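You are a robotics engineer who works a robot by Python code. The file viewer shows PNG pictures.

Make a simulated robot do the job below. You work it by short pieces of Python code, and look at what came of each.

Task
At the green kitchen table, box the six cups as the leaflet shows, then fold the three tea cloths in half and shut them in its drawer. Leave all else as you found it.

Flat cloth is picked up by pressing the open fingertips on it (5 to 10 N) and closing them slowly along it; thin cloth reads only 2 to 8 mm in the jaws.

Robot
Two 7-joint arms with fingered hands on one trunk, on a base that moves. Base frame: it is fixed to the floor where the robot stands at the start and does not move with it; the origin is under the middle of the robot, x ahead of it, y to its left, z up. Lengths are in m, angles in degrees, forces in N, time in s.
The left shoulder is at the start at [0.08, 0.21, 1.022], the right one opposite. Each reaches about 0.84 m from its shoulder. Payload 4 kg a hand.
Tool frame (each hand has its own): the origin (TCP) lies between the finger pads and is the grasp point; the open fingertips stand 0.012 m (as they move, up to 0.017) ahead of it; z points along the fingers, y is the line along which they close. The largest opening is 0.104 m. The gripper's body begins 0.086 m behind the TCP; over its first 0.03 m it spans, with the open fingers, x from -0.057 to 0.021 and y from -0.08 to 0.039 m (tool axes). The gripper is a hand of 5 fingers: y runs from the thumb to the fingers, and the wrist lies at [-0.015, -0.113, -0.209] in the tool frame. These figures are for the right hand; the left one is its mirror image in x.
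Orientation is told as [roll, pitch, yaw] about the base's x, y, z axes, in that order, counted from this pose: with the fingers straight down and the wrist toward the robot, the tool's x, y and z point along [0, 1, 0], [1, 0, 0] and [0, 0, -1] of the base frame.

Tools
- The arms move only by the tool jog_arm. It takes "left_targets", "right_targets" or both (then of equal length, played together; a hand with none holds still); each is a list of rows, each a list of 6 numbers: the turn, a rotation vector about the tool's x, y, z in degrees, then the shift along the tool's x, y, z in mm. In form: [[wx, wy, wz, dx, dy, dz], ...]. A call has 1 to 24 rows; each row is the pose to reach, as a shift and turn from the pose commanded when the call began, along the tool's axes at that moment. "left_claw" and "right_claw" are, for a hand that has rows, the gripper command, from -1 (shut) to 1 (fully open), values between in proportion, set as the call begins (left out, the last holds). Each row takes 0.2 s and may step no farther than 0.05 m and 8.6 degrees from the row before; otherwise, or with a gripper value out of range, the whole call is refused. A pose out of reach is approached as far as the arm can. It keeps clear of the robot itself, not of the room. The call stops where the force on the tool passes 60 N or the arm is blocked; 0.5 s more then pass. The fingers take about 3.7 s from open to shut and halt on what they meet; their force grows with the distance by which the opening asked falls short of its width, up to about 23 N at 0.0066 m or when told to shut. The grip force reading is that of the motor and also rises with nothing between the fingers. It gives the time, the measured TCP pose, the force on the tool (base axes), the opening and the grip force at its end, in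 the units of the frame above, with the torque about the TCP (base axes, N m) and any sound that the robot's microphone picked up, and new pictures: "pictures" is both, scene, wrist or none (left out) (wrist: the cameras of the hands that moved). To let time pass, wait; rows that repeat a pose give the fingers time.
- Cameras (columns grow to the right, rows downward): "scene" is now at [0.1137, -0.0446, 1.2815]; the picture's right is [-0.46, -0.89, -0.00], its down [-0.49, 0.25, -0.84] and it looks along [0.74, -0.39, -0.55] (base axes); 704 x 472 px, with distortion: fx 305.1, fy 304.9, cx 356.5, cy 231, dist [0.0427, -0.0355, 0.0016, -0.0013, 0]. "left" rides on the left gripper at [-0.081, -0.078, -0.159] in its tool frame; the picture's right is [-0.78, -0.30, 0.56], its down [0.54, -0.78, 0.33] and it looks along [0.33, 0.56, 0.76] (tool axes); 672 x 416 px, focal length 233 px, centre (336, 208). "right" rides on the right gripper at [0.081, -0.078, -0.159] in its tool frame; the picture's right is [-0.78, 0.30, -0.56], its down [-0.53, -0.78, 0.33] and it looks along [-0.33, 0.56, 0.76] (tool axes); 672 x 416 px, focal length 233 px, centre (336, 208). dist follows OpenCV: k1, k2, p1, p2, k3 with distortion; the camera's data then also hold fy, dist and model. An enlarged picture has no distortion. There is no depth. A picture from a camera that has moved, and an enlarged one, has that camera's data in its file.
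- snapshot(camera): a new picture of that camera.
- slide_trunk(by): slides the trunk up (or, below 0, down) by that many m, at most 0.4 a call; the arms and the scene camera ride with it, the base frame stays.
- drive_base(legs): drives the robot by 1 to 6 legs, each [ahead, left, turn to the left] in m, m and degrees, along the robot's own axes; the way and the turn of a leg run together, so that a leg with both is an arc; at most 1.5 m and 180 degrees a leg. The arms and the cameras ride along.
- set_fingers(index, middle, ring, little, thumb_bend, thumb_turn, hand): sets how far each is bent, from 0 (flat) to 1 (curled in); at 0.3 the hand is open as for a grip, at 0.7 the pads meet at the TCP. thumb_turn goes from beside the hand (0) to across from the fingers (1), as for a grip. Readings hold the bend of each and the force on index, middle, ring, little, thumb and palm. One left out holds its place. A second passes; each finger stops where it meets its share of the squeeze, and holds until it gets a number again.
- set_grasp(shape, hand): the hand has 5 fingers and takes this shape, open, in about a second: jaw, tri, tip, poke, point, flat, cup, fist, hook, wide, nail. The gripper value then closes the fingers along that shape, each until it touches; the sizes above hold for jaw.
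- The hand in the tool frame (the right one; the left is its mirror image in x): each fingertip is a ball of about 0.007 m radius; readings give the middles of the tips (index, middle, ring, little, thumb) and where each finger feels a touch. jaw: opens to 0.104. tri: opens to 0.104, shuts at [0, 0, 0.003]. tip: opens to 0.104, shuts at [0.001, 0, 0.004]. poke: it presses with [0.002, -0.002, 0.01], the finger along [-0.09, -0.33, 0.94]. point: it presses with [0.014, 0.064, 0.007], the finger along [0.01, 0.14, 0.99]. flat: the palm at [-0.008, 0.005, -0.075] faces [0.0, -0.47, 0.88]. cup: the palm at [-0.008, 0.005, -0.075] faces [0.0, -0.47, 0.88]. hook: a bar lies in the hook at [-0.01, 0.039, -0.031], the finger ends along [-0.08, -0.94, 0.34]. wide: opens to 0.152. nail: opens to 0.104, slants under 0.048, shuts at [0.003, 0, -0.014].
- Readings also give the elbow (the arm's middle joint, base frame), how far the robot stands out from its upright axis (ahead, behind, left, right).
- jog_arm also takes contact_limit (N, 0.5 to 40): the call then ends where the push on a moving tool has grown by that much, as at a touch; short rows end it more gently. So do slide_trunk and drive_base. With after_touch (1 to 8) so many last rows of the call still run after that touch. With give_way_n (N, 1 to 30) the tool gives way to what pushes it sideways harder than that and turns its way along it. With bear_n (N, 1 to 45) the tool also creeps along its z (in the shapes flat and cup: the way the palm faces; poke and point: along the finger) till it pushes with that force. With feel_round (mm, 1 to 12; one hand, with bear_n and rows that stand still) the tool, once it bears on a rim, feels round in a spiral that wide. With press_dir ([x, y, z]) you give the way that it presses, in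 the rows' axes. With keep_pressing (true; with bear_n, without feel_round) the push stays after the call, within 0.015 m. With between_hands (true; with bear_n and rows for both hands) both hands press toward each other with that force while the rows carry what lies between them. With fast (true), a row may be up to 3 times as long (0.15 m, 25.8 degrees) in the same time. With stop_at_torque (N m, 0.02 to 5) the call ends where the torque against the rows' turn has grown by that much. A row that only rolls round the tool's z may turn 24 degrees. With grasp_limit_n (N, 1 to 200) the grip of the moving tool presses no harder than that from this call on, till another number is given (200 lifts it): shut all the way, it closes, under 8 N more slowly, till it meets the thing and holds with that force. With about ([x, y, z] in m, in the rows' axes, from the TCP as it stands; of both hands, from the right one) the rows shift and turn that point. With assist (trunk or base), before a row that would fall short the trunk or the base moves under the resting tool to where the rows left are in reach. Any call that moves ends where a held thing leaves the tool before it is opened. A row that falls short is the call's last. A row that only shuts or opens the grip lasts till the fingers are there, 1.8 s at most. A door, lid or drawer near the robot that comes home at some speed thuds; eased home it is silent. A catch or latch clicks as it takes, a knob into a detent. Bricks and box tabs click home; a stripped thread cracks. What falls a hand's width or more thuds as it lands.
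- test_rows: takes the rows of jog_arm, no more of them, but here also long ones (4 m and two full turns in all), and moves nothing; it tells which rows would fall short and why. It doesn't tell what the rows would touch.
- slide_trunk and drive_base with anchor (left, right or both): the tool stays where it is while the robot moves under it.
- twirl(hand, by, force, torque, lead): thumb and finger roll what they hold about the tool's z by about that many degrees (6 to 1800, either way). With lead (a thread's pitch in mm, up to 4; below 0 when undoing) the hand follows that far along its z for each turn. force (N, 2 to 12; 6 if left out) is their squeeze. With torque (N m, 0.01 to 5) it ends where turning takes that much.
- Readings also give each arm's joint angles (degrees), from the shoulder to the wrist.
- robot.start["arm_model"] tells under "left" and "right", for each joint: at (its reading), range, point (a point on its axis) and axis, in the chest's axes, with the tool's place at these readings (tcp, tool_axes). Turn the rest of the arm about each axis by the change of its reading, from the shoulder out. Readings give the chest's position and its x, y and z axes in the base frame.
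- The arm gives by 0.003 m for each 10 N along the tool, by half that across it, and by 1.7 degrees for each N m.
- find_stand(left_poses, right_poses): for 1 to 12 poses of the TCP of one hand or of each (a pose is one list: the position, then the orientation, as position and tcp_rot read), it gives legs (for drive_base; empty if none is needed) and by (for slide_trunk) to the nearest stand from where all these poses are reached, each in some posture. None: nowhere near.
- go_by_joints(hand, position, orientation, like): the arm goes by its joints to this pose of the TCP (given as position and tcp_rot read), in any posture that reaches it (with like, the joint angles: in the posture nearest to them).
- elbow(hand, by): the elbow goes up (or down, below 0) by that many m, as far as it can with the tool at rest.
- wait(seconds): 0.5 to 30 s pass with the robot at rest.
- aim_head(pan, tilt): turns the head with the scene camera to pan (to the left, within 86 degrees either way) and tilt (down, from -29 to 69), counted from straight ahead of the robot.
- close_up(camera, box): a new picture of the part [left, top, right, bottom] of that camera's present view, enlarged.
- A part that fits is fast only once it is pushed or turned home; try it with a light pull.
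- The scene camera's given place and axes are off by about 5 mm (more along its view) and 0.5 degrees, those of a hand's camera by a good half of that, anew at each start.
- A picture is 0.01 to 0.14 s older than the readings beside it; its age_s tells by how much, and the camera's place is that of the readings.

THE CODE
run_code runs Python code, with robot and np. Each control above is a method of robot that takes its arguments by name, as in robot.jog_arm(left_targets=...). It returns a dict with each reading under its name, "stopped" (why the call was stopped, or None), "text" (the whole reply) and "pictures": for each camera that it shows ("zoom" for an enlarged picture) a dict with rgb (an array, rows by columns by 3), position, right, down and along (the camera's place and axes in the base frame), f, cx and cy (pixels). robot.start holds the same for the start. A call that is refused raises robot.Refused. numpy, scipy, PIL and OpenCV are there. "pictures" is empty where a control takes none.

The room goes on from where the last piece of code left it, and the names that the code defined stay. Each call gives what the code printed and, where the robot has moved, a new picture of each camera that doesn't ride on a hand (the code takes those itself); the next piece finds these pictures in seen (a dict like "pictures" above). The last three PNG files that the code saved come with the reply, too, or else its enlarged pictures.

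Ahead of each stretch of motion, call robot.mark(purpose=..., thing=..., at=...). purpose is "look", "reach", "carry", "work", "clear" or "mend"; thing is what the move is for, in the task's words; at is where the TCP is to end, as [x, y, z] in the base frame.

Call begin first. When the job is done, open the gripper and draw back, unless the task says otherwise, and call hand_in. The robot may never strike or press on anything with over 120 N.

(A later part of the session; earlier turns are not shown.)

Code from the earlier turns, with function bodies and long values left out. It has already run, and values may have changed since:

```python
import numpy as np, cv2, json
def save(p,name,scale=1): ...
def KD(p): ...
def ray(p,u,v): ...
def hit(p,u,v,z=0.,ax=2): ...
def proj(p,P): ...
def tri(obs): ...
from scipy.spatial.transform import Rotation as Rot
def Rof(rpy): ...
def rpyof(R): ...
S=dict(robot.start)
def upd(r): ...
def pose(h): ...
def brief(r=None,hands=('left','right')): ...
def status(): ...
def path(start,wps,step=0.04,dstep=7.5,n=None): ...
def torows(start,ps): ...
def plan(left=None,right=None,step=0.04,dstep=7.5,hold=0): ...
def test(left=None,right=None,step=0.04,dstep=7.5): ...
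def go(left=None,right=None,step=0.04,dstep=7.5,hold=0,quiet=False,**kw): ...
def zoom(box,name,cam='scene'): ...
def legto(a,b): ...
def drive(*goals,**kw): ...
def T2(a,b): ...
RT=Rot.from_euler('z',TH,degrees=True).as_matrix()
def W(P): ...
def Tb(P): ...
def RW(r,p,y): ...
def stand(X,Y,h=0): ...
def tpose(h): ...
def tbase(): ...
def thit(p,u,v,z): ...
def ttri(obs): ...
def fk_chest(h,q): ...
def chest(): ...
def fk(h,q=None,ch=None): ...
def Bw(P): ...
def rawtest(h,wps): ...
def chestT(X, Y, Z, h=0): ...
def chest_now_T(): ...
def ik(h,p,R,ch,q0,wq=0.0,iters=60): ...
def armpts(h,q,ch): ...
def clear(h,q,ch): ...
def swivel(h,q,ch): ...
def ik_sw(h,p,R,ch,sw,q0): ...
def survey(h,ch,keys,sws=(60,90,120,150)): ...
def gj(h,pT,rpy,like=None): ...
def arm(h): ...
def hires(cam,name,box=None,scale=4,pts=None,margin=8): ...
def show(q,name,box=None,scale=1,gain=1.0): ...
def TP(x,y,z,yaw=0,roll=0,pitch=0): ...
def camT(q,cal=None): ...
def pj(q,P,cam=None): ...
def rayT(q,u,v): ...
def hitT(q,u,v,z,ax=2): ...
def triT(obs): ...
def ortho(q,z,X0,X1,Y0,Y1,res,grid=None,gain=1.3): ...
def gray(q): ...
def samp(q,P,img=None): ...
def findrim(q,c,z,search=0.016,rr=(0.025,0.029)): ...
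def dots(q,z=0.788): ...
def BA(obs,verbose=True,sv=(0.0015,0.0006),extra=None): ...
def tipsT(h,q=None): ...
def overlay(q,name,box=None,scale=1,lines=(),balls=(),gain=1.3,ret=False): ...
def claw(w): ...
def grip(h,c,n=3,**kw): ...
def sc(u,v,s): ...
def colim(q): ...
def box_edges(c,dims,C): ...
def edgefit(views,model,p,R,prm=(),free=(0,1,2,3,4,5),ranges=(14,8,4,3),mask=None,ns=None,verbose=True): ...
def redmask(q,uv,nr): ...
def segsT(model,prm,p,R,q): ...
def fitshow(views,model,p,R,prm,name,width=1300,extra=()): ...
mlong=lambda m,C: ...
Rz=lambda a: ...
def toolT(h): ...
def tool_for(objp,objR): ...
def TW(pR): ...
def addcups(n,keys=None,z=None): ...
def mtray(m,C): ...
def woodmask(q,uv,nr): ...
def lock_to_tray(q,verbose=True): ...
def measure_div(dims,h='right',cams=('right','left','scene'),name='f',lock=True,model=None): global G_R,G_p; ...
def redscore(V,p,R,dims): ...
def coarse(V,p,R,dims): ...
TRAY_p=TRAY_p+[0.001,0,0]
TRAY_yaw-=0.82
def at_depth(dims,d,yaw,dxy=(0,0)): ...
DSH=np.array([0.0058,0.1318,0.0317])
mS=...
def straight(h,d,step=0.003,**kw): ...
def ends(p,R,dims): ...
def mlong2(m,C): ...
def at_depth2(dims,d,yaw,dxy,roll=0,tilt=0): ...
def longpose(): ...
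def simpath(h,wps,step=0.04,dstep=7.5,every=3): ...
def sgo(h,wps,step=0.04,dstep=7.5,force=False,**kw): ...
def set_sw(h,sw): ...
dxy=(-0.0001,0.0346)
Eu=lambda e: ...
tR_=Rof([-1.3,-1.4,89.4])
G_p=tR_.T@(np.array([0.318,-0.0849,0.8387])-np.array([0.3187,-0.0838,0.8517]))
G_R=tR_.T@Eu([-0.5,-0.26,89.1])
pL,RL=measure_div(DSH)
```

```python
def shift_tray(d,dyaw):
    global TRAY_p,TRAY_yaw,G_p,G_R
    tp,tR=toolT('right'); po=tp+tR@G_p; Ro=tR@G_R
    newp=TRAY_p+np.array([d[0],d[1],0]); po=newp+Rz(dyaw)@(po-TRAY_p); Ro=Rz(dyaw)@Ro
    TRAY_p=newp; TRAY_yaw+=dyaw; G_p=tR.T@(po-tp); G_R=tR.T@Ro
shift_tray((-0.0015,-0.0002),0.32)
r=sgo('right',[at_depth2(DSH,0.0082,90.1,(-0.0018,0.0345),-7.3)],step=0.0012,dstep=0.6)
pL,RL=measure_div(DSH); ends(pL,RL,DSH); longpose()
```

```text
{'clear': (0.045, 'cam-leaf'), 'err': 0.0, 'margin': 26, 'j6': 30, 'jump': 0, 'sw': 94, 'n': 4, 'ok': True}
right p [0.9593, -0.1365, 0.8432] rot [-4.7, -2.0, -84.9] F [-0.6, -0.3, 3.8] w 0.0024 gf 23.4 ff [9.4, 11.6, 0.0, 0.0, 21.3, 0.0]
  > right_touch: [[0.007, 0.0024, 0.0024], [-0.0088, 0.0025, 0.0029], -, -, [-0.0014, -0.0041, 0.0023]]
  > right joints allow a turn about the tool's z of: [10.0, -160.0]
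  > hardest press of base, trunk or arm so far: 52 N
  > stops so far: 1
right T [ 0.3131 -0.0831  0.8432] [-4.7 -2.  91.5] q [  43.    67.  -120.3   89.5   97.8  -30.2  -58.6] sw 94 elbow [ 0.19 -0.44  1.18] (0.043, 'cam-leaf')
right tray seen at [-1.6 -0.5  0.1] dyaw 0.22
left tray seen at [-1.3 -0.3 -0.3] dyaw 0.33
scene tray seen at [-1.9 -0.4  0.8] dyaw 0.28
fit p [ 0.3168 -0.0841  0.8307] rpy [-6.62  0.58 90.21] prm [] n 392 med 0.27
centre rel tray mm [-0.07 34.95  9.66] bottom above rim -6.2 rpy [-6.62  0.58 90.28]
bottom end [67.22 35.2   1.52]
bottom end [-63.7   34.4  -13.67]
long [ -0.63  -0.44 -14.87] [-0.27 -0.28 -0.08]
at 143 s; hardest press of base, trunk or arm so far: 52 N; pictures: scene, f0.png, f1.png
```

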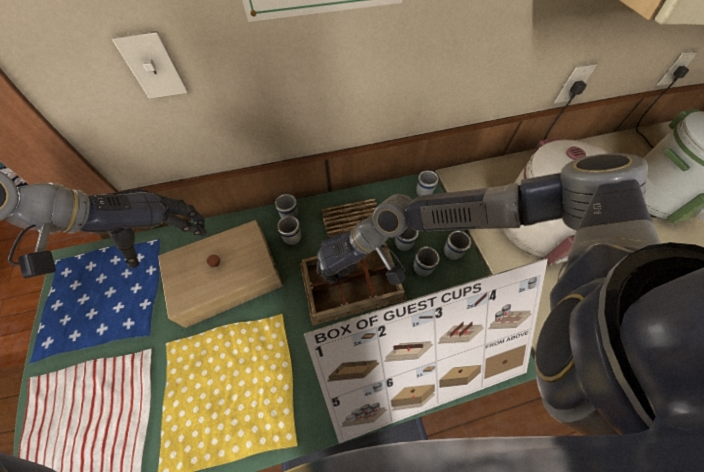

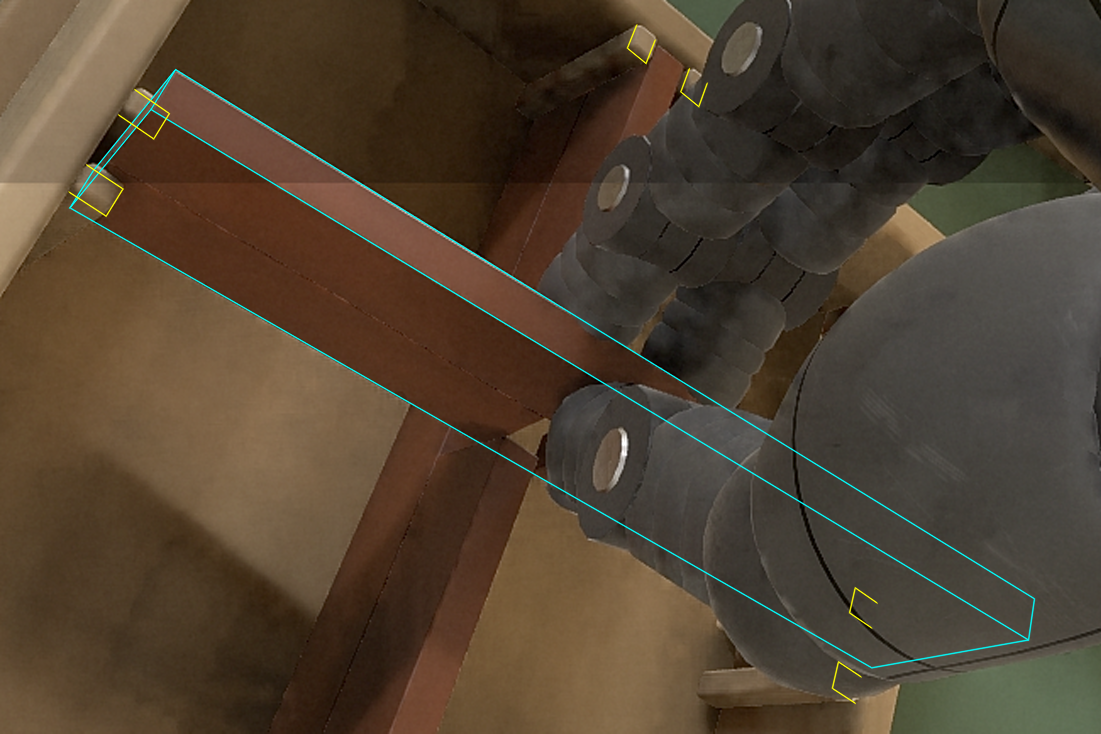

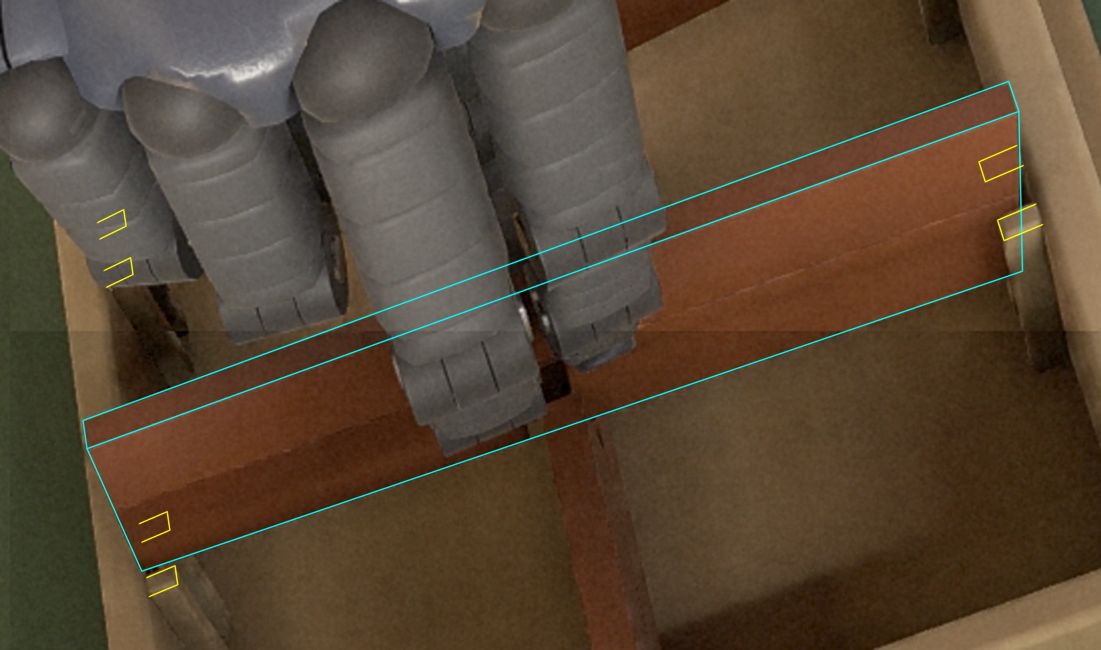

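```python
shift_tray((-0.0015,-0.0004),0.27)
r=sgo('right',[at_depth2(DSH,0.0075,89.8,(-0.0015,0.0346),-5.8),at_depth2(DSH,0.0095,89.8,(-0.0017,0.0346),-2.0)],step=0.001,dstep=0.8)
pL,RL=measure_div(DSH); ends(pL,RL,DSH); longpose()
```

```text
{'clear': (0.045, 'cam-leaf'), 'err': 0.0, 'margin': 27, 'j6': 31, 'jump': 1, 'sw': 92, 'n': 7, 'ok': True}
right p [0.9596, -0.1357, 0.8401] rot [-0.4, -3.0, -85.8] F [-2.5, -0.9, 2.5] w 0.0024 gf 22.4 ff [9.1, 11.9, 0.0, 0.0, 20.8, 0.0]
  > right_touch: [[0.0065, 0.0011, 0.003], [-0.0095, 0.0031, 0.0037], -, -, [-0.0011, -0.0042, 0.0025]]
  > right joints allow a turn about the tool's z of: [10.0, -150.0]
  > hardest press of base, trunk or arm so far: 52 N
  > stops so far: 1
right T [ 0.3128 -0.0839  0.8401] [-0.4 -3.  90.6] q [  43.1   64.8 -117.7   86.   103.   -35.3  -62.4] sw 91 elbow [ 0.18 -0.44  1.17] (0.051, 'cam-leaf')
right tray seen at [ 0.2 -0.2  0.1] dyaw -0.02
left tray seen at [ 0.2  0.1 -0.2] dyaw 0.06
scene tray seen at [-0.3 -0.   0.7] dyaw 0.00
fit p [ 0.3141 -0.0849  0.8275] rpy [-3.56 -0.51 90.05] prm [] n 392 med 0.26
centre rel tray mm [-1.11 34.49  6.45] bottom above rim -9.4 rpy [-3.56 -0.51 89.85]
bottom end [65.64 34.42 -5.28]
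bottom end [-65.9   34.83 -13.46]
long [ -0.74  -0.64 -14.71] [-0.39 -0.23 -0.13]
at 144 s; hardest press of base, trunk or arm so far: 52 N; pictures: scene, f0.png, f1.png
```

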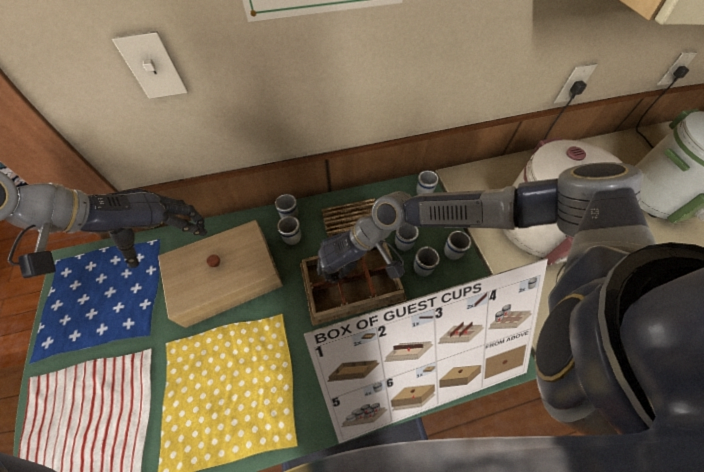

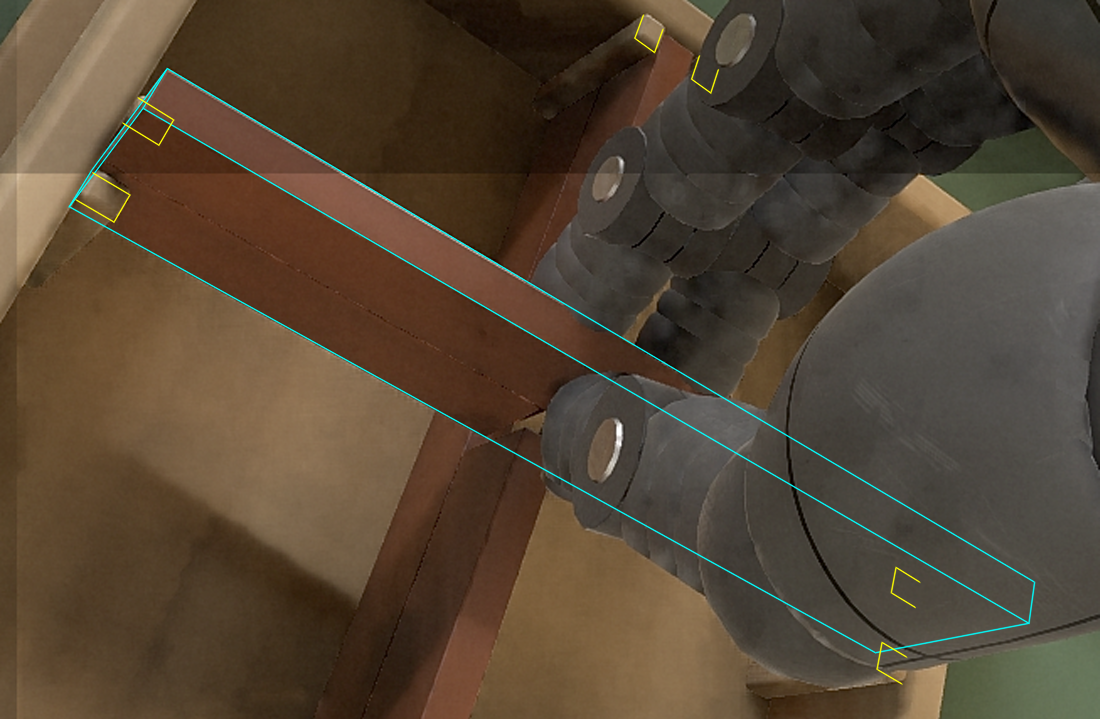

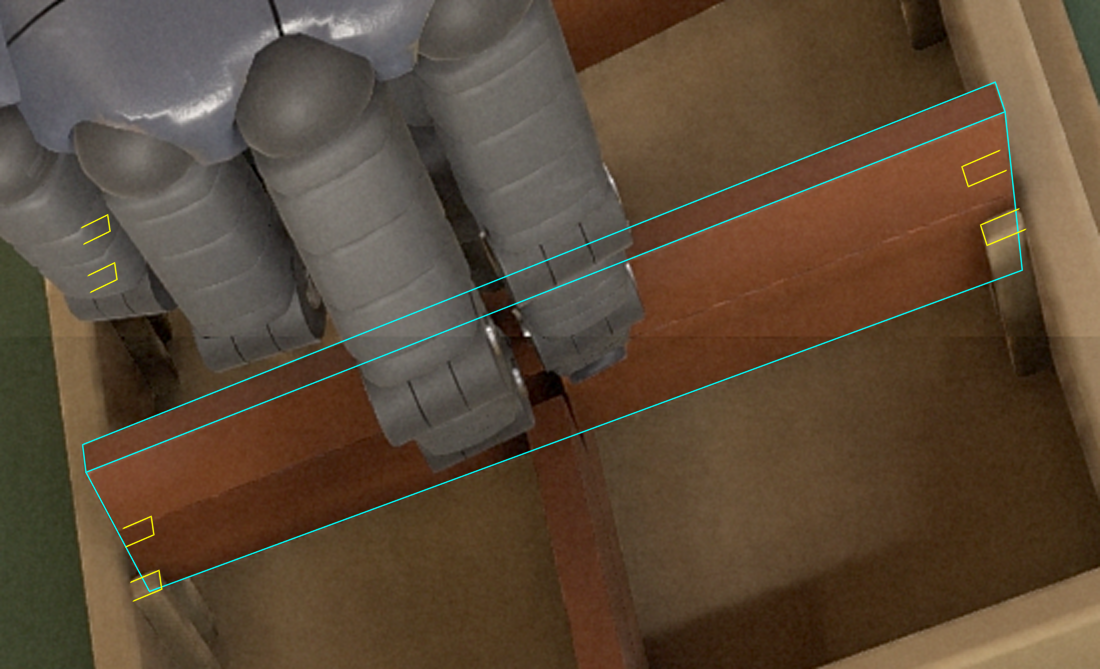

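```python
r=sgo('right',[at_depth2(DSH,0.0125,90,(-0.0004,0.0346),-0.5),at_depth2(DSH,0.0178,90,(-0.0002,0.0346),0.0)],step=0.0015,dstep=1,contact_limit=14)
pL,RL=measure_div(DSH); ends(pL,RL,DSH); longpose()
```

```text
{'clear': (0.052, 'fore-leaf'), 'err': 0.0, 'margin': 30, 'j6': 37, 'jump': 1, 'sw': 90, 'n': 7, 'ok': True}
right p [0.9588, -0.1362, 0.8321] rot [3.5, -2.3, -85.7] F [-1.8, -0.5, 6.0] w 0.0026 gf 22.7 ff [9.7, 11.8, 0.1, 0.1, 24.1, 0.0]
  > right_touch: [[0.0068, 0.0019, 0.0029], [-0.0087, 0.002, 0.0022], -, -, [-0.0016, -0.0043, 0.0022]]
  > right joints allow a turn about the tool's z of: [10.0, -140.0]
  > hardest press of base, trunk or arm so far: 52 N
  > stops so far: 1
right T [ 0.3136 -0.0834  0.8321] [ 3.5 -2.3 90.7] q [  40.3   63.9 -116.4   81.2  107.5  -39.2  -64.8] sw 91 elbow [ 0.19 -0.43  1.17] (0.057, 'fore-leaf')
right tray seen at [-0.9 -0.   0.1] dyaw 0.14
left tray seen at [-1.1  0.2 -0.3] dyaw 0.17
scene tray seen at [-1.7 -0.   0.8] dyaw 0.14
fit p [ 0.3147 -0.0847  0.8195] rpy [ 2.62  0.46 90.09] prm [] n 381 med 0.27
centre rel tray mm [-0.55 34.69 -1.63] bottom above rim -17.5 rpy [ 2.62  0.46 89.89]
bottom end [ 64.55  34.42 -20.48]
bottom end [-67.11  34.72 -14.44]
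long [ -1.2   -0.57 -13.22] [-2.28 -0.23 -0.83]
at 146 s; hardest press of base, trunk or arm so far: 52 N; pictures: scene, f0.png, f1.png
```

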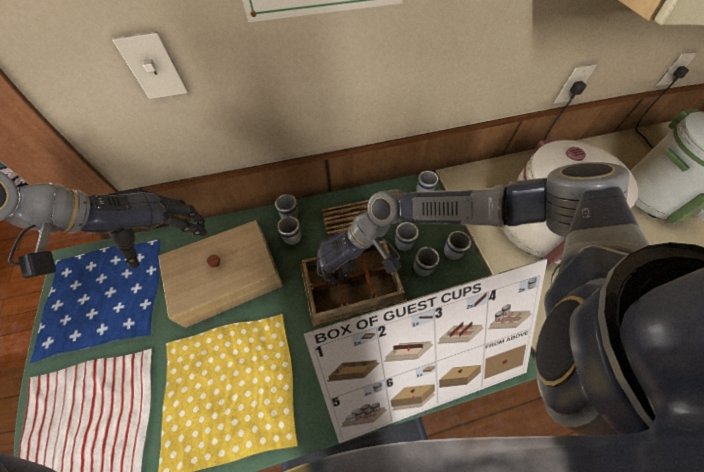

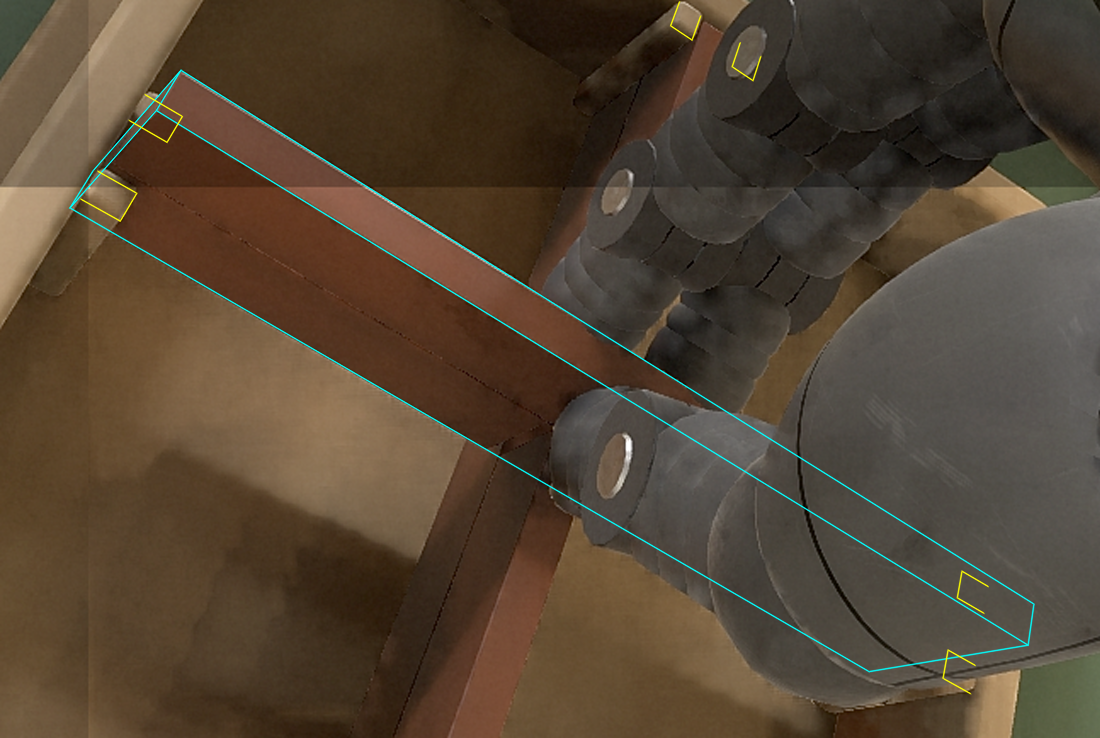

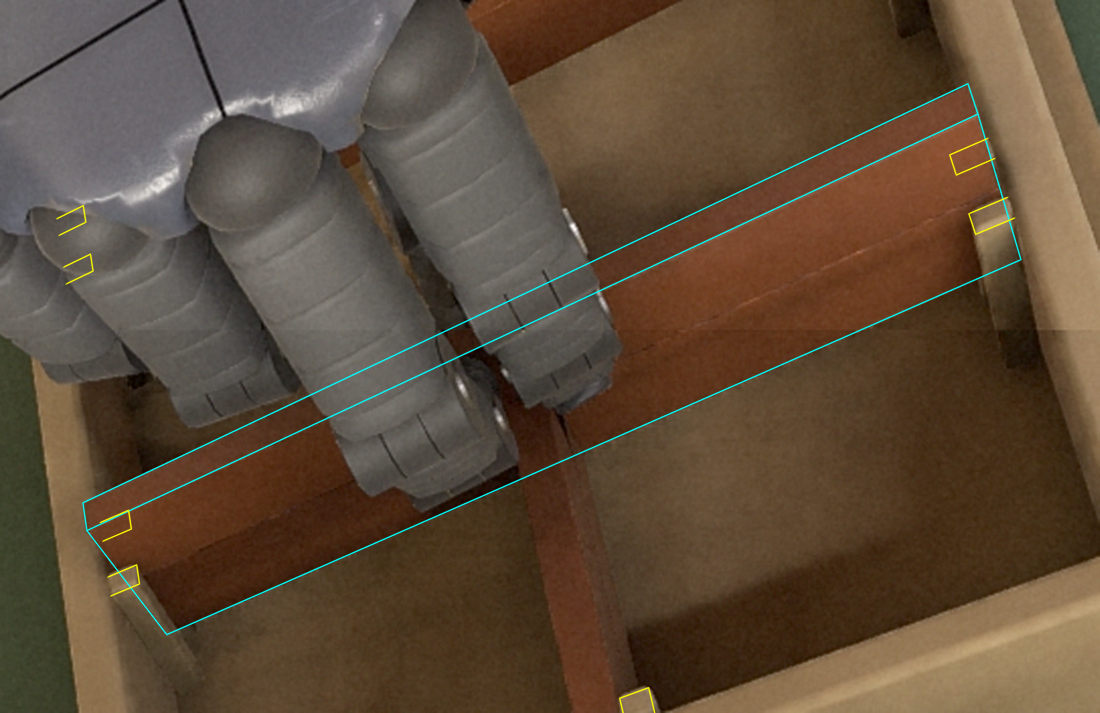

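```python
shift_tray((-0.001,0.0),0.15)
robot.mark(purpose="clear",thing="second short divider",at=list(W([0.316,-0.085,0.885])))
r=grip('right',claw(0.016),1)
r=sgo('right',[TP(0.3145,-0.084,0.86,90.5,1.5,-2),TP(0.316,-0.085,0.882,91,0,-3)],step=0.02)
robot.mark(purpose="reach",thing="short dividers (to press them home)",at=list(W([0.314,-0.083,0.846])))
r=upd(robot.set_grasp(shape='poke',hand='right')); brief(r,('right',)); print(S['right_fingertips'])
def survey_tray(tag,guess,cams=('right','left','scene')):
    P=[(x,y,z) for x in(0.23,0.40) for y in(0.0,-0.235) for z in(0.80,0.85)]
    V=[hires(c,c+tag,pts=P,scale=4 if c=='right' else 6) for c in cams]
    for q in V: lock_to_tray(q)
    out=[]; ex=[]
    for name,model,y,d,yaw in guess:
        a,b_,_=edgefit(V,model,TRAY_p+Rz(TRAY_yaw)@np.array([0,y,0.0158-d]),Rz(TRAY_yaw+yaw),[],mask=redmask,ranges=(14,9,6,4,3),verbose=False)
        print(name,(Rz(-TRAY_yaw)@(a-TRAY_p)*1000).round(2),Rot.from_matrix(Rz(-TRAY_yaw)@b_).as_euler('xyz',degrees=True).round(2)); out.append((a,b_))
    for i,q in enumerate(V):
        L=sum([segsT(g[1],[],a,b_,q) for g,(a,b_) in zip(guess,out)],[]); overlay(q,'f%d'%i,None,min(1200/q['rgb'].shape[1],1000/q['rgb'].shape[0]),L)
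    return out
DV=survey_tray('60',[('long',mlong2,0,0.0308,0),('right short',mS,-0.035,0.0085,90),('left short',mS,0.0347,0.0175,90)])
```

```text
right p [0.9587, -0.1357, 0.8327] rot [3.6, -2.2, -85.6] F [-0.3, -0.7, 0.3] w 0.0194 gf 0.1 ff [0.0, 0.0, 0.1, 0.1, 0.3, 0.0]
  > left_mean force: [0.01, -0.69, -0.51]
  > right_mean force: [-0.79, -0.87, 0.31]
  > right_touch: [-, -, -, -, [0.0029, -0.0211, 0.0127]]
  > right joints allow a turn about the tool's z of: [10.0, -140.0]
  > hardest press of base, trunk or arm so far: 52 N
  > stops so far: 1
{'clear': (0.039, 'cam-leaf'), 'err': 0.0, 'margin': 31, 'j6': 38, 'jump': 3, 'sw': 93, 'n': 3, 'ok': True}
right p [0.9572, -0.1346, 0.8791] rot [-0.2, -2.9, -85.6] F [-0.3, -0.3, -1.3] w 0.0146 gf 0.1 ff [0.0, 0.0, 0.1, 0.1, 0.0, 0.1]
  > right joints allow a turn about the tool's z of: [10.0, -150.0]
  > hardest press of base, trunk or arm so far: 52 N
  > stops so far: 1
right T [ 0.3151 -0.0851  0.8791] [-0.2 -2.9 90.8] q [  43.2   70.6 -116.2   90.8  105.   -36.8  -58.6] sw 94 elbow [ 0.19 -0.45  1.2 ] (0.037, 'cam-leaf')
right p [0.9572, -0.1346, 0.8788] rot [-0.1, -2.9, -85.6] F [-0.2, -0.4, -1.1] w 0.0 gf 0.0 ff [0.0, 0.0, 0.0, 0.1, 0.0, 0.0]
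  > hardest press of base, trunk or arm so far: 52 N
  > stops so far: 1
[[0.0013, 0.0047, 0.0051], [-0.0095, -0.0028, -0.0462], [-0.0243, -0.0067, -0.049], [-0.0374, -0.0078, -0.0549], [0.0114, 0.0005, -0.0392]]
right tray seen at [-0.1 -0.2  0.2] dyaw -0.01
left tray seen at [-0.1  0.1 -0.3] dyaw 0.02
scene tray seen at [-0.3  0.   0.1] dyaw -0.00
long [ -0.57  -0.64 -14.84] [-0.17  0.03 -0.06]
right short [ -0.33 -35.61   7.5 ] [ 1.37 -0.74 89.93]
left short [-0.56 34.38 -1.66] [ 2.47 -1.09 90.04]
at 151 s; hardest press of base, trunk or arm so far: 52 N; pictures: scene, f0.png, f1.png, f2.png
```

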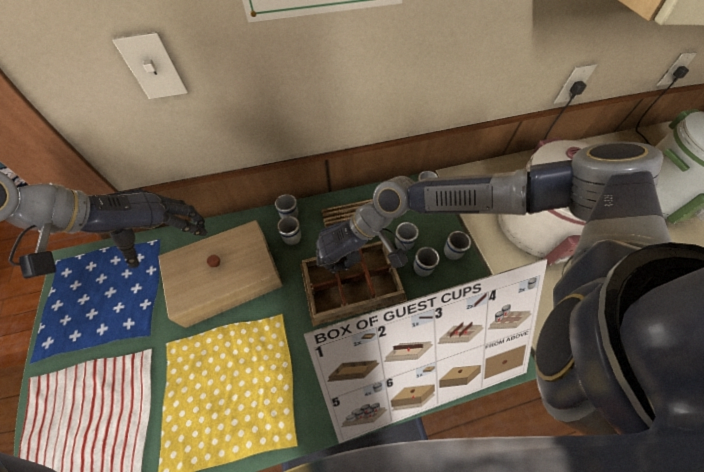

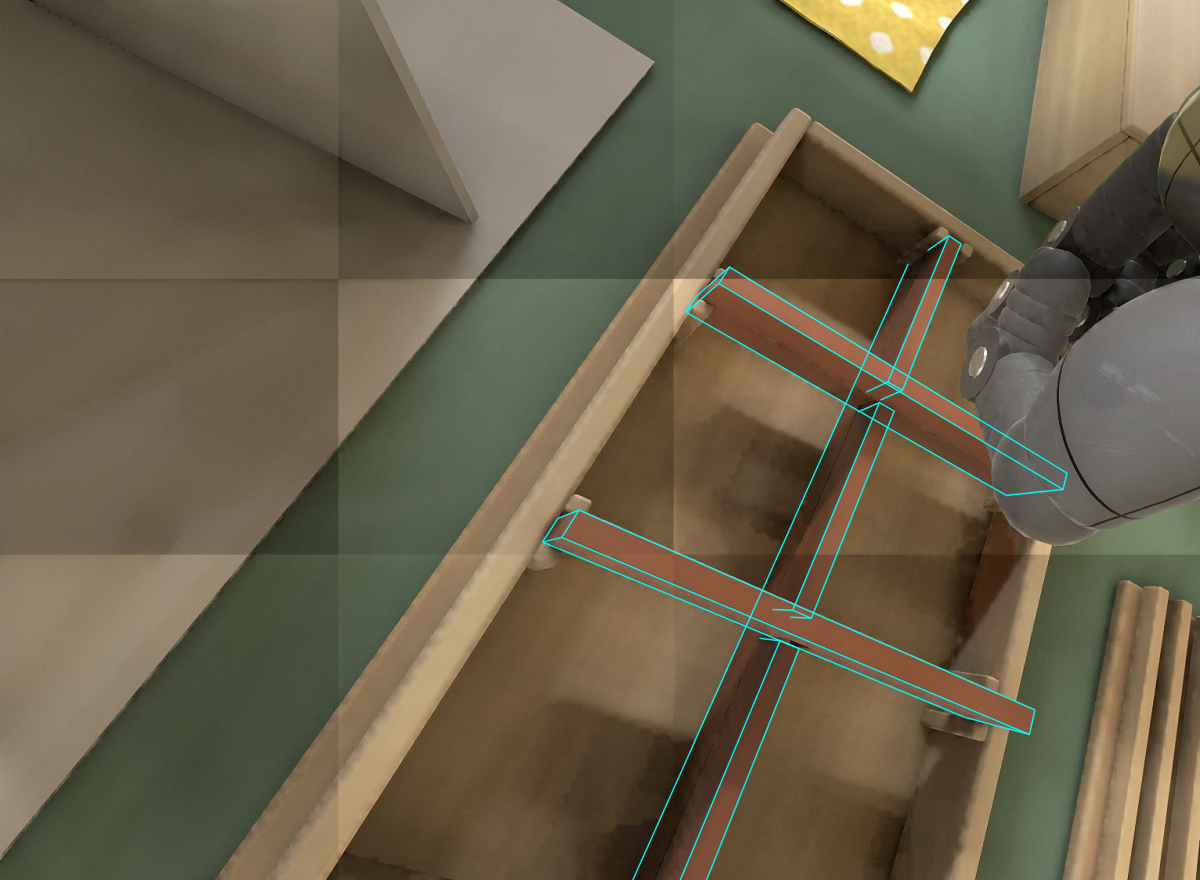

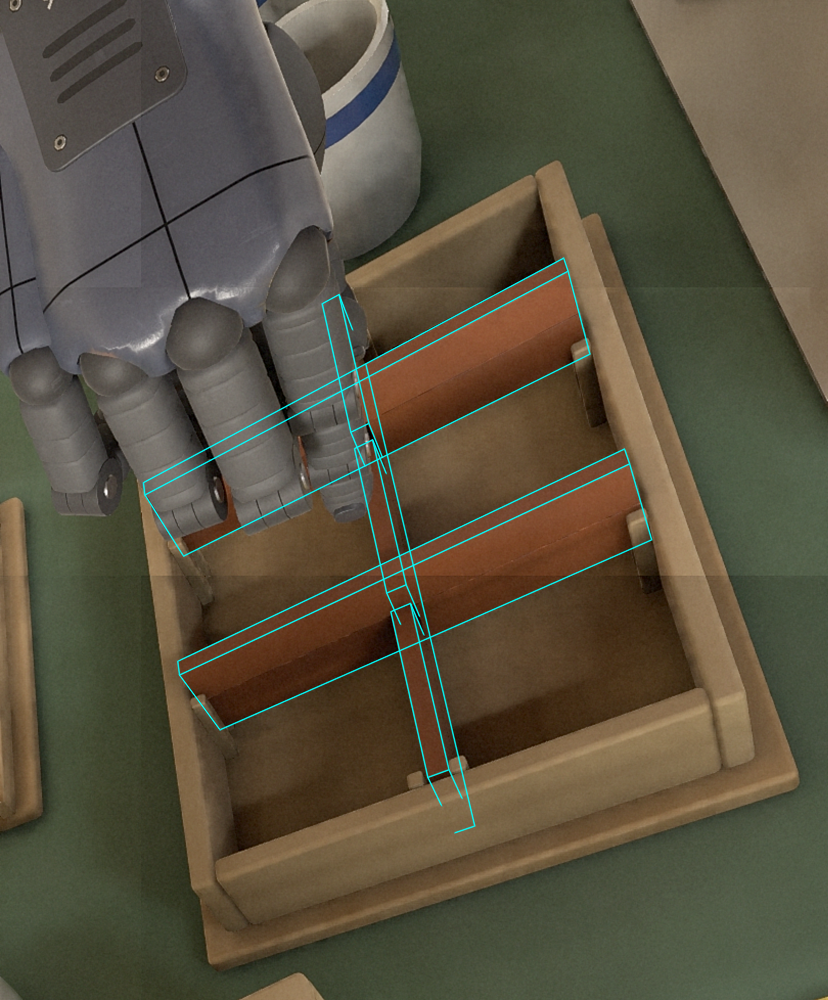

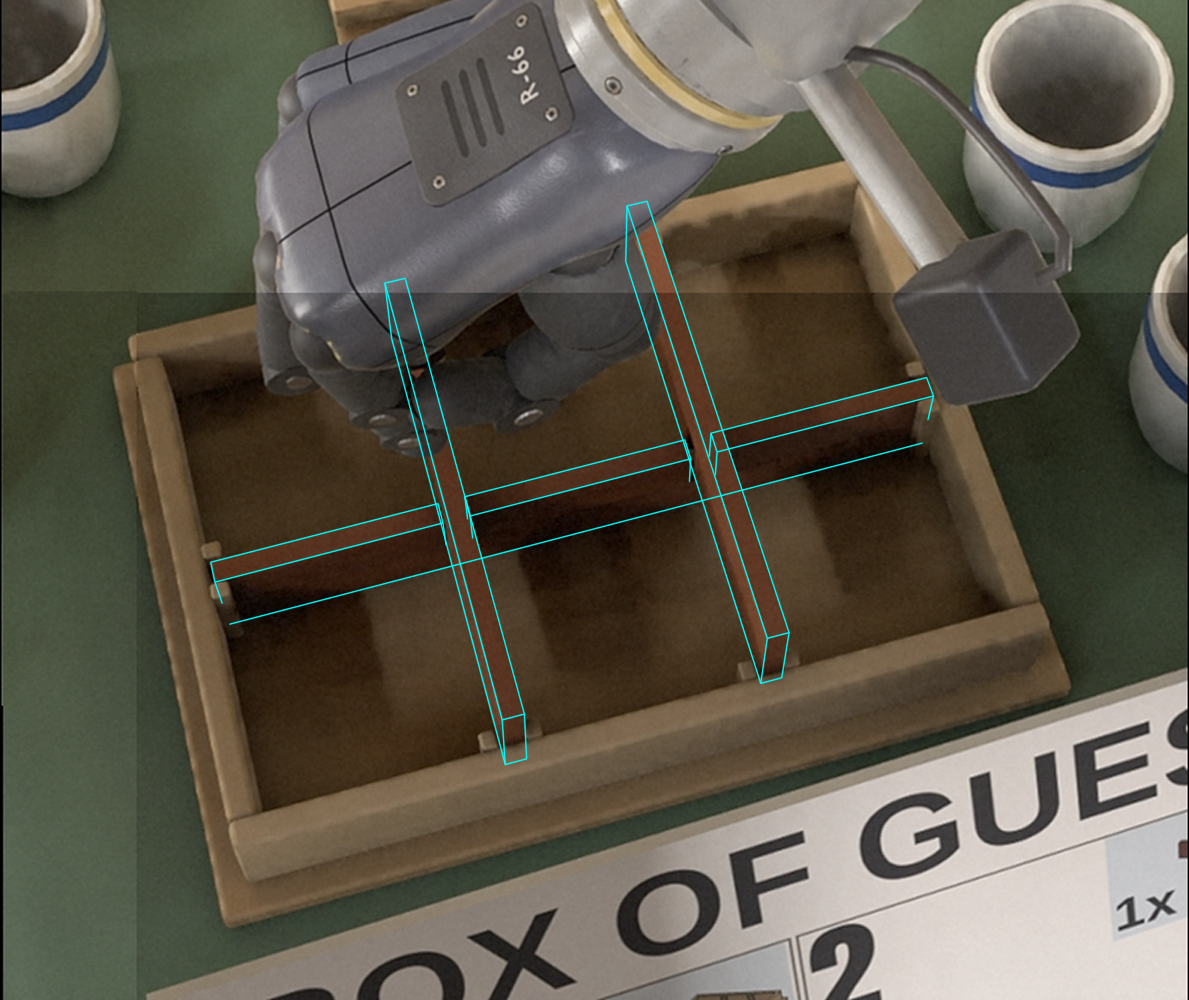

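```python
def tipgoal(P,R,h='right',tip=None):
    tip=np.array(S[h+'_fingertips'][0]) if tip is None else np.array(tip)
    return TW((np.array(P)-R@tip,R))
TIP0=np.array(S['right_fingertips'][0]); Rp=Rof([0,-3,91])
def ontray(x,y,z): return TRAY_p+Rz(TRAY_yaw)@np.array([x,y,z])
robot.mark(purpose="work",thing="left short divider (press home)",at=list(W([0.314,-0.089,0.833])))
r=sgo('right',[tipgoal(ontray(-0.003,0.0343,0.0142+0.007+0.008),Rp,tip=TIP0)],step=0.015)
r=sgo('right',[tipgoal(ontray(-0.003,0.0345,0.001+0.007-0.008),Rp,tip=TIP0)],step=0.003,contact_limit=20); print(S['right_fingertips'][0],tipsT('right')[0]-TRAY_p)
DV=survey_tray('61',[('left short',mS,0.0347,0.030,90)],cams=('right','left'))
```

```text
{'clear': (0.041, 'cam-leaf'), 'err': 0.0, 'margin': 30, 'j6': 37, 'jump': 2, 'sw': 93, 'n': 2, 'ok': True}
right p [0.9593, -0.1293, 0.8555] rot [-0.1, -2.9, -85.6] F [-0.6, 0.3, -0.7] w 0.0 gf 0.1 ff [0.1, 0.0, 0.0, 0.0, 0.0, 0.1]
  > right joints allow a turn about the tool's z of: [10.0, -150.0]
  > hardest press of base, trunk or arm so far: 52 N
  > stops so far: 1
right T [ 0.3127 -0.0903  0.8555] [-0.1 -2.9 90.8] q [  44.2   67.  -117.3   88.   104.3  -36.5  -62.1] sw 92 elbow [ 0.18 -0.45  1.18] (0.043, 'cam-leaf')
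{'clear': (0.044, 'fore-leaf'), 'err': 0.0, 'margin': 29, 'j6': 36, 'jump': 1, 'sw': 91, 'n': 10, 'ok': True}
right p [0.9593, -0.1315, 0.8304] rot [-0.1, -3.5, -85.3] F [-0.2, -0.1, 10.4] w 0.0 gf 0.1 ff [10.6, 0.0, 0.1, 0.1, 0.0, 0.0]
  > right_touch: [[0.0045, 0.0022, 0.0095], -, -, -, -]
  > right joints allow a turn about the tool's z of: [10.0, -140.0]
  > hardest press of base, trunk or arm so far: 52 N
  > stops so far: 1
right T [ 0.3128 -0.0881  0.8304] [-0.1 -3.5 91.1] q [  43.4   63.4 -117.8   83.6  105.6  -36.   -67. ] sw 91 elbow [ 0.18 -0.44  1.16] (0.047, 'fore-leaf')
[0.0029, -0.0014, 0.0019] [-0.0044  0.03    0.0073]
right tray seen at [-0.1 -0.1  0. ] dyaw -0.04
left tray seen at [-0.3  0.3 -0.1] dyaw 0.03
left short [  0.06  35.31 -14.9 ] [-0.04  0.01 89.93]
at 155 s; hardest press of base, trunk or arm so far: 52 N; pictures: scene, f0.png, f1.png
```

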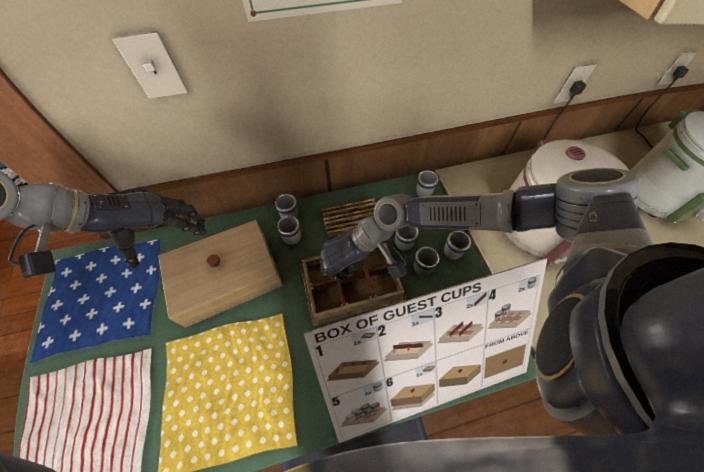

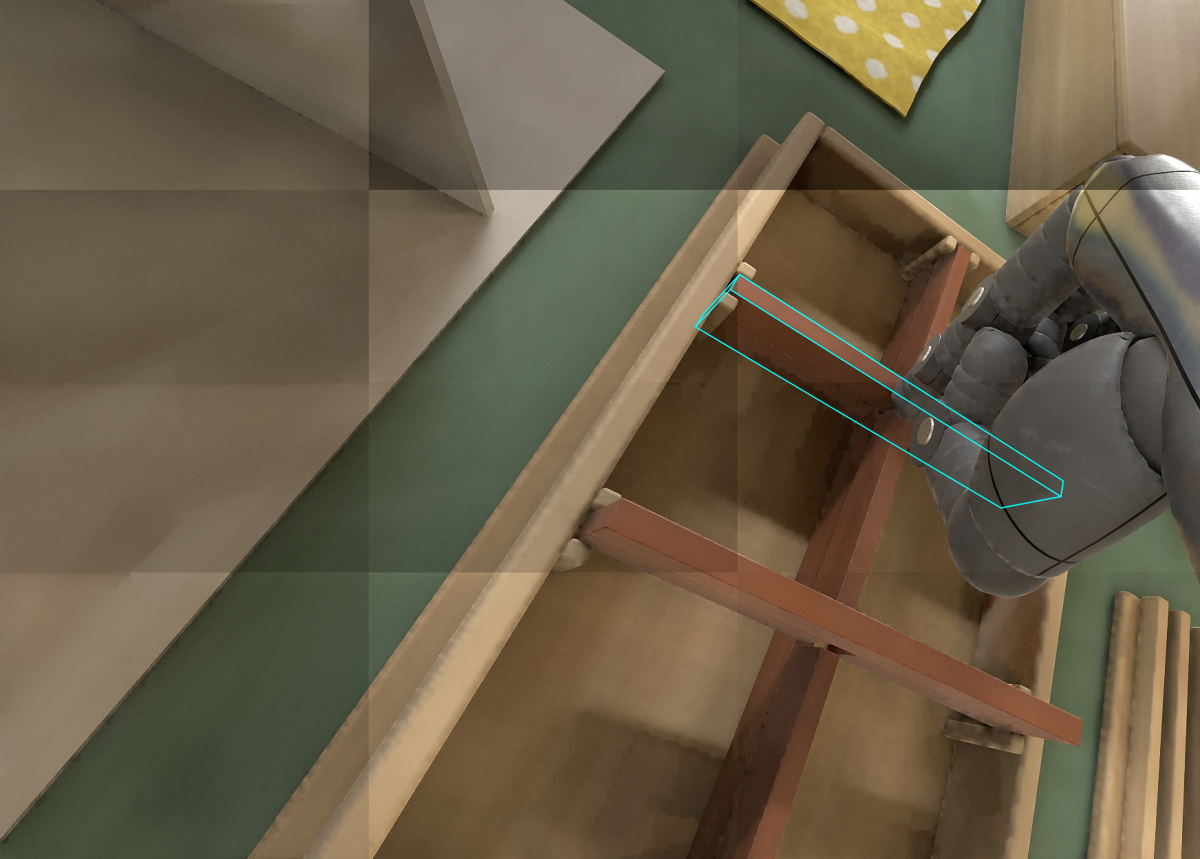

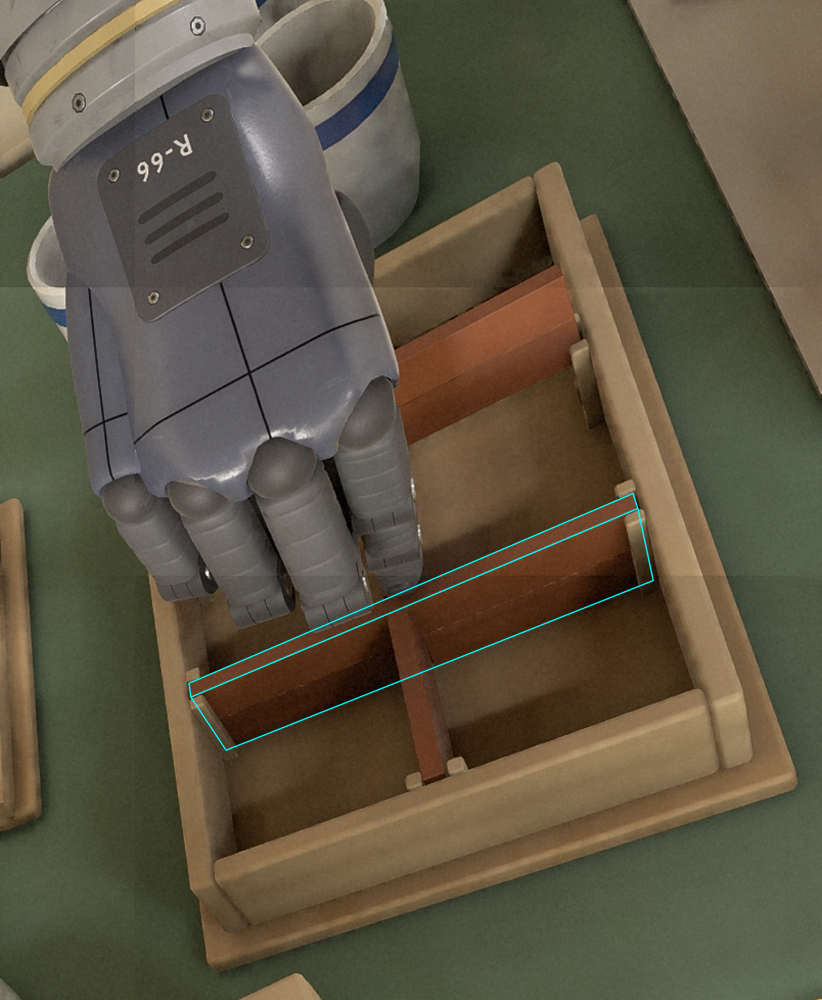

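```python
robot.mark(purpose="work",thing="right short divider (press home)",at=list(W([0.314,-0.158,0.833])))
r=sgo('right',[tipgoal(ontray(-0.002,0.032,0.03),Rp,tip=TIP0),tipgoal(ontray(-0.001,0.0,0.05),Rp,tip=TIP0),tipgoal(ontray(-0.001,-0.035,0.046),Rp,tip=TIP0),tipgoal(ontray(-0.001,-0.035,0.037),Rp,tip=TIP0)],step=0.022)
print(S['right_fingertips'][0],Rz(-TRAY_yaw)@(tipsT('right')[0]-TRAY_p))
tp,tR=toolT('right'); tipn=tipsT('right')[0]; d=ontray(-0.0005,-0.0348,0.0)-tipn; print(d)
print(simpath('right',[(W(tp+d),RT@tR)],every=0))
```

```text
{'clear': (0.039, 'cam-leaf'), 'err': 0.0, 'margin': 30, 'j6': 37, 'jump': 4, 'sw': 93, 'n': 5, 'ok': True}
right p [0.9525, -0.0591, 0.8587] rot [0.2, -3.0, -85.3] F [0.8, -0.2, -0.6] w 0.0 gf 0.0 ff [0.0, 0.0, 0.1, 0.1, 0.0, 0.0]
  > right joints allow a turn about the tool's z of: [20.0, -140.0]
  > hardest press of base, trunk or arm so far: 52 N
  > stops so far: 1
right T [ 0.3151 -0.1608  0.8587] [ 0.2 -3.  91.1] q [  55.7   67.2 -116.2   87.2  109.5  -45.   -75.3] sw 92 elbow [ 0.14 -0.48  1.18] (0.045, 'cam-leaf')
[0.0039, -0.0011, 0.0024] [-0.0034 -0.0424  0.0352]
[ 0.0028  0.0076 -0.0352]
{'clear': (0.028, 'fore-leaf'), 'err': 0.0, 'margin': 30, 'j6': 44, 'jump': 0, 'sw': 90, 'n': 1, 'ok': True}
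at 156 s; hardest press of base, trunk or arm so far: 52 N; pictures: scene
```

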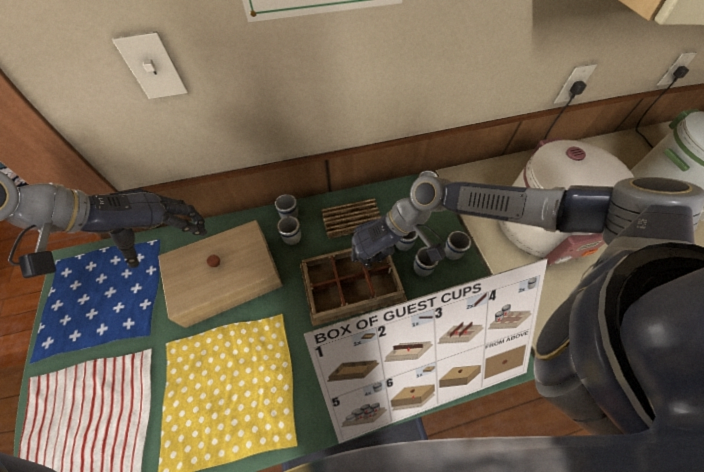

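```python
d[1]-=0.0005
r=sgo('right',[(W(tp+[d[0],d[1],-0.001]),RT@tR),(W(tp+d+[0,0,-0.0005]),RT@tR)],step=0.004,contact_limit=20,force=True); print(S['right_fingertips'][0],Rz(-TRAY_yaw)@(tipsT('right')[0]-TRAY_p))
DV=survey_tray('62',[('long',mlong2,0,0.0308,0),('right short',mS,-0.035,0.0305,90),('left short',mS,0.0347,0.0305,90)])
```

```text
{'clear': (0.027, 'fore-leaf'), 'err': 0.0, 'margin': 30, 'j6': 44, 'jump': 1, 'sw': 90, 'n': 11, 'ok': False}
right p [0.9504, -0.0683, 0.8279] rot [0.2, -3.2, -85.4] F [1.0, -2.0, 9.6] w 0.0 gf 0.1 ff [12.0, 0.0, 0.1, 0.0, 0.0, 0.0]
  > right_touch: [[0.0015, -0.0008, 0.0077], -, -, -, -]
  > right joints allow a turn about the tool's z of: [20.0, -140.0]
  > hardest press of base, trunk or arm so far: 52 N
  > stops so far: 1
right T [ 0.3178 -0.1517  0.8279] [ 0.2 -3.2 91. ] q [  53.    63.1 -117.2   81.6  109.8  -43.3  -78.7] sw 91 elbow [ 0.15 -0.47  1.16] (0.032, 'fore-leaf')
[0.003, -0.0014, 0.0022] [ 0.0003 -0.0336  0.0046]
right tray seen at [-0.1 -0.1  0.4] dyaw -0.03
left tray seen at [-0.2  0.4 -0.1] dyaw 0.02
scene tray seen at [-0.3  0.1 -0. ] dyaw -0.01
long [  0.28   0.07 -15.34] [ 0.09 -0.36  0.02]
right short [ -1.08 -35.46 -14.84] [ 0.   -0.27 89.89]
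left short [ -0.58  35.32 -14.94] [-0.04  0.48 89.92]
at 159 s; hardest press of base, trunk or arm so far: 52 N; pictures: scene, f0.png, f1.png, f2.png
```

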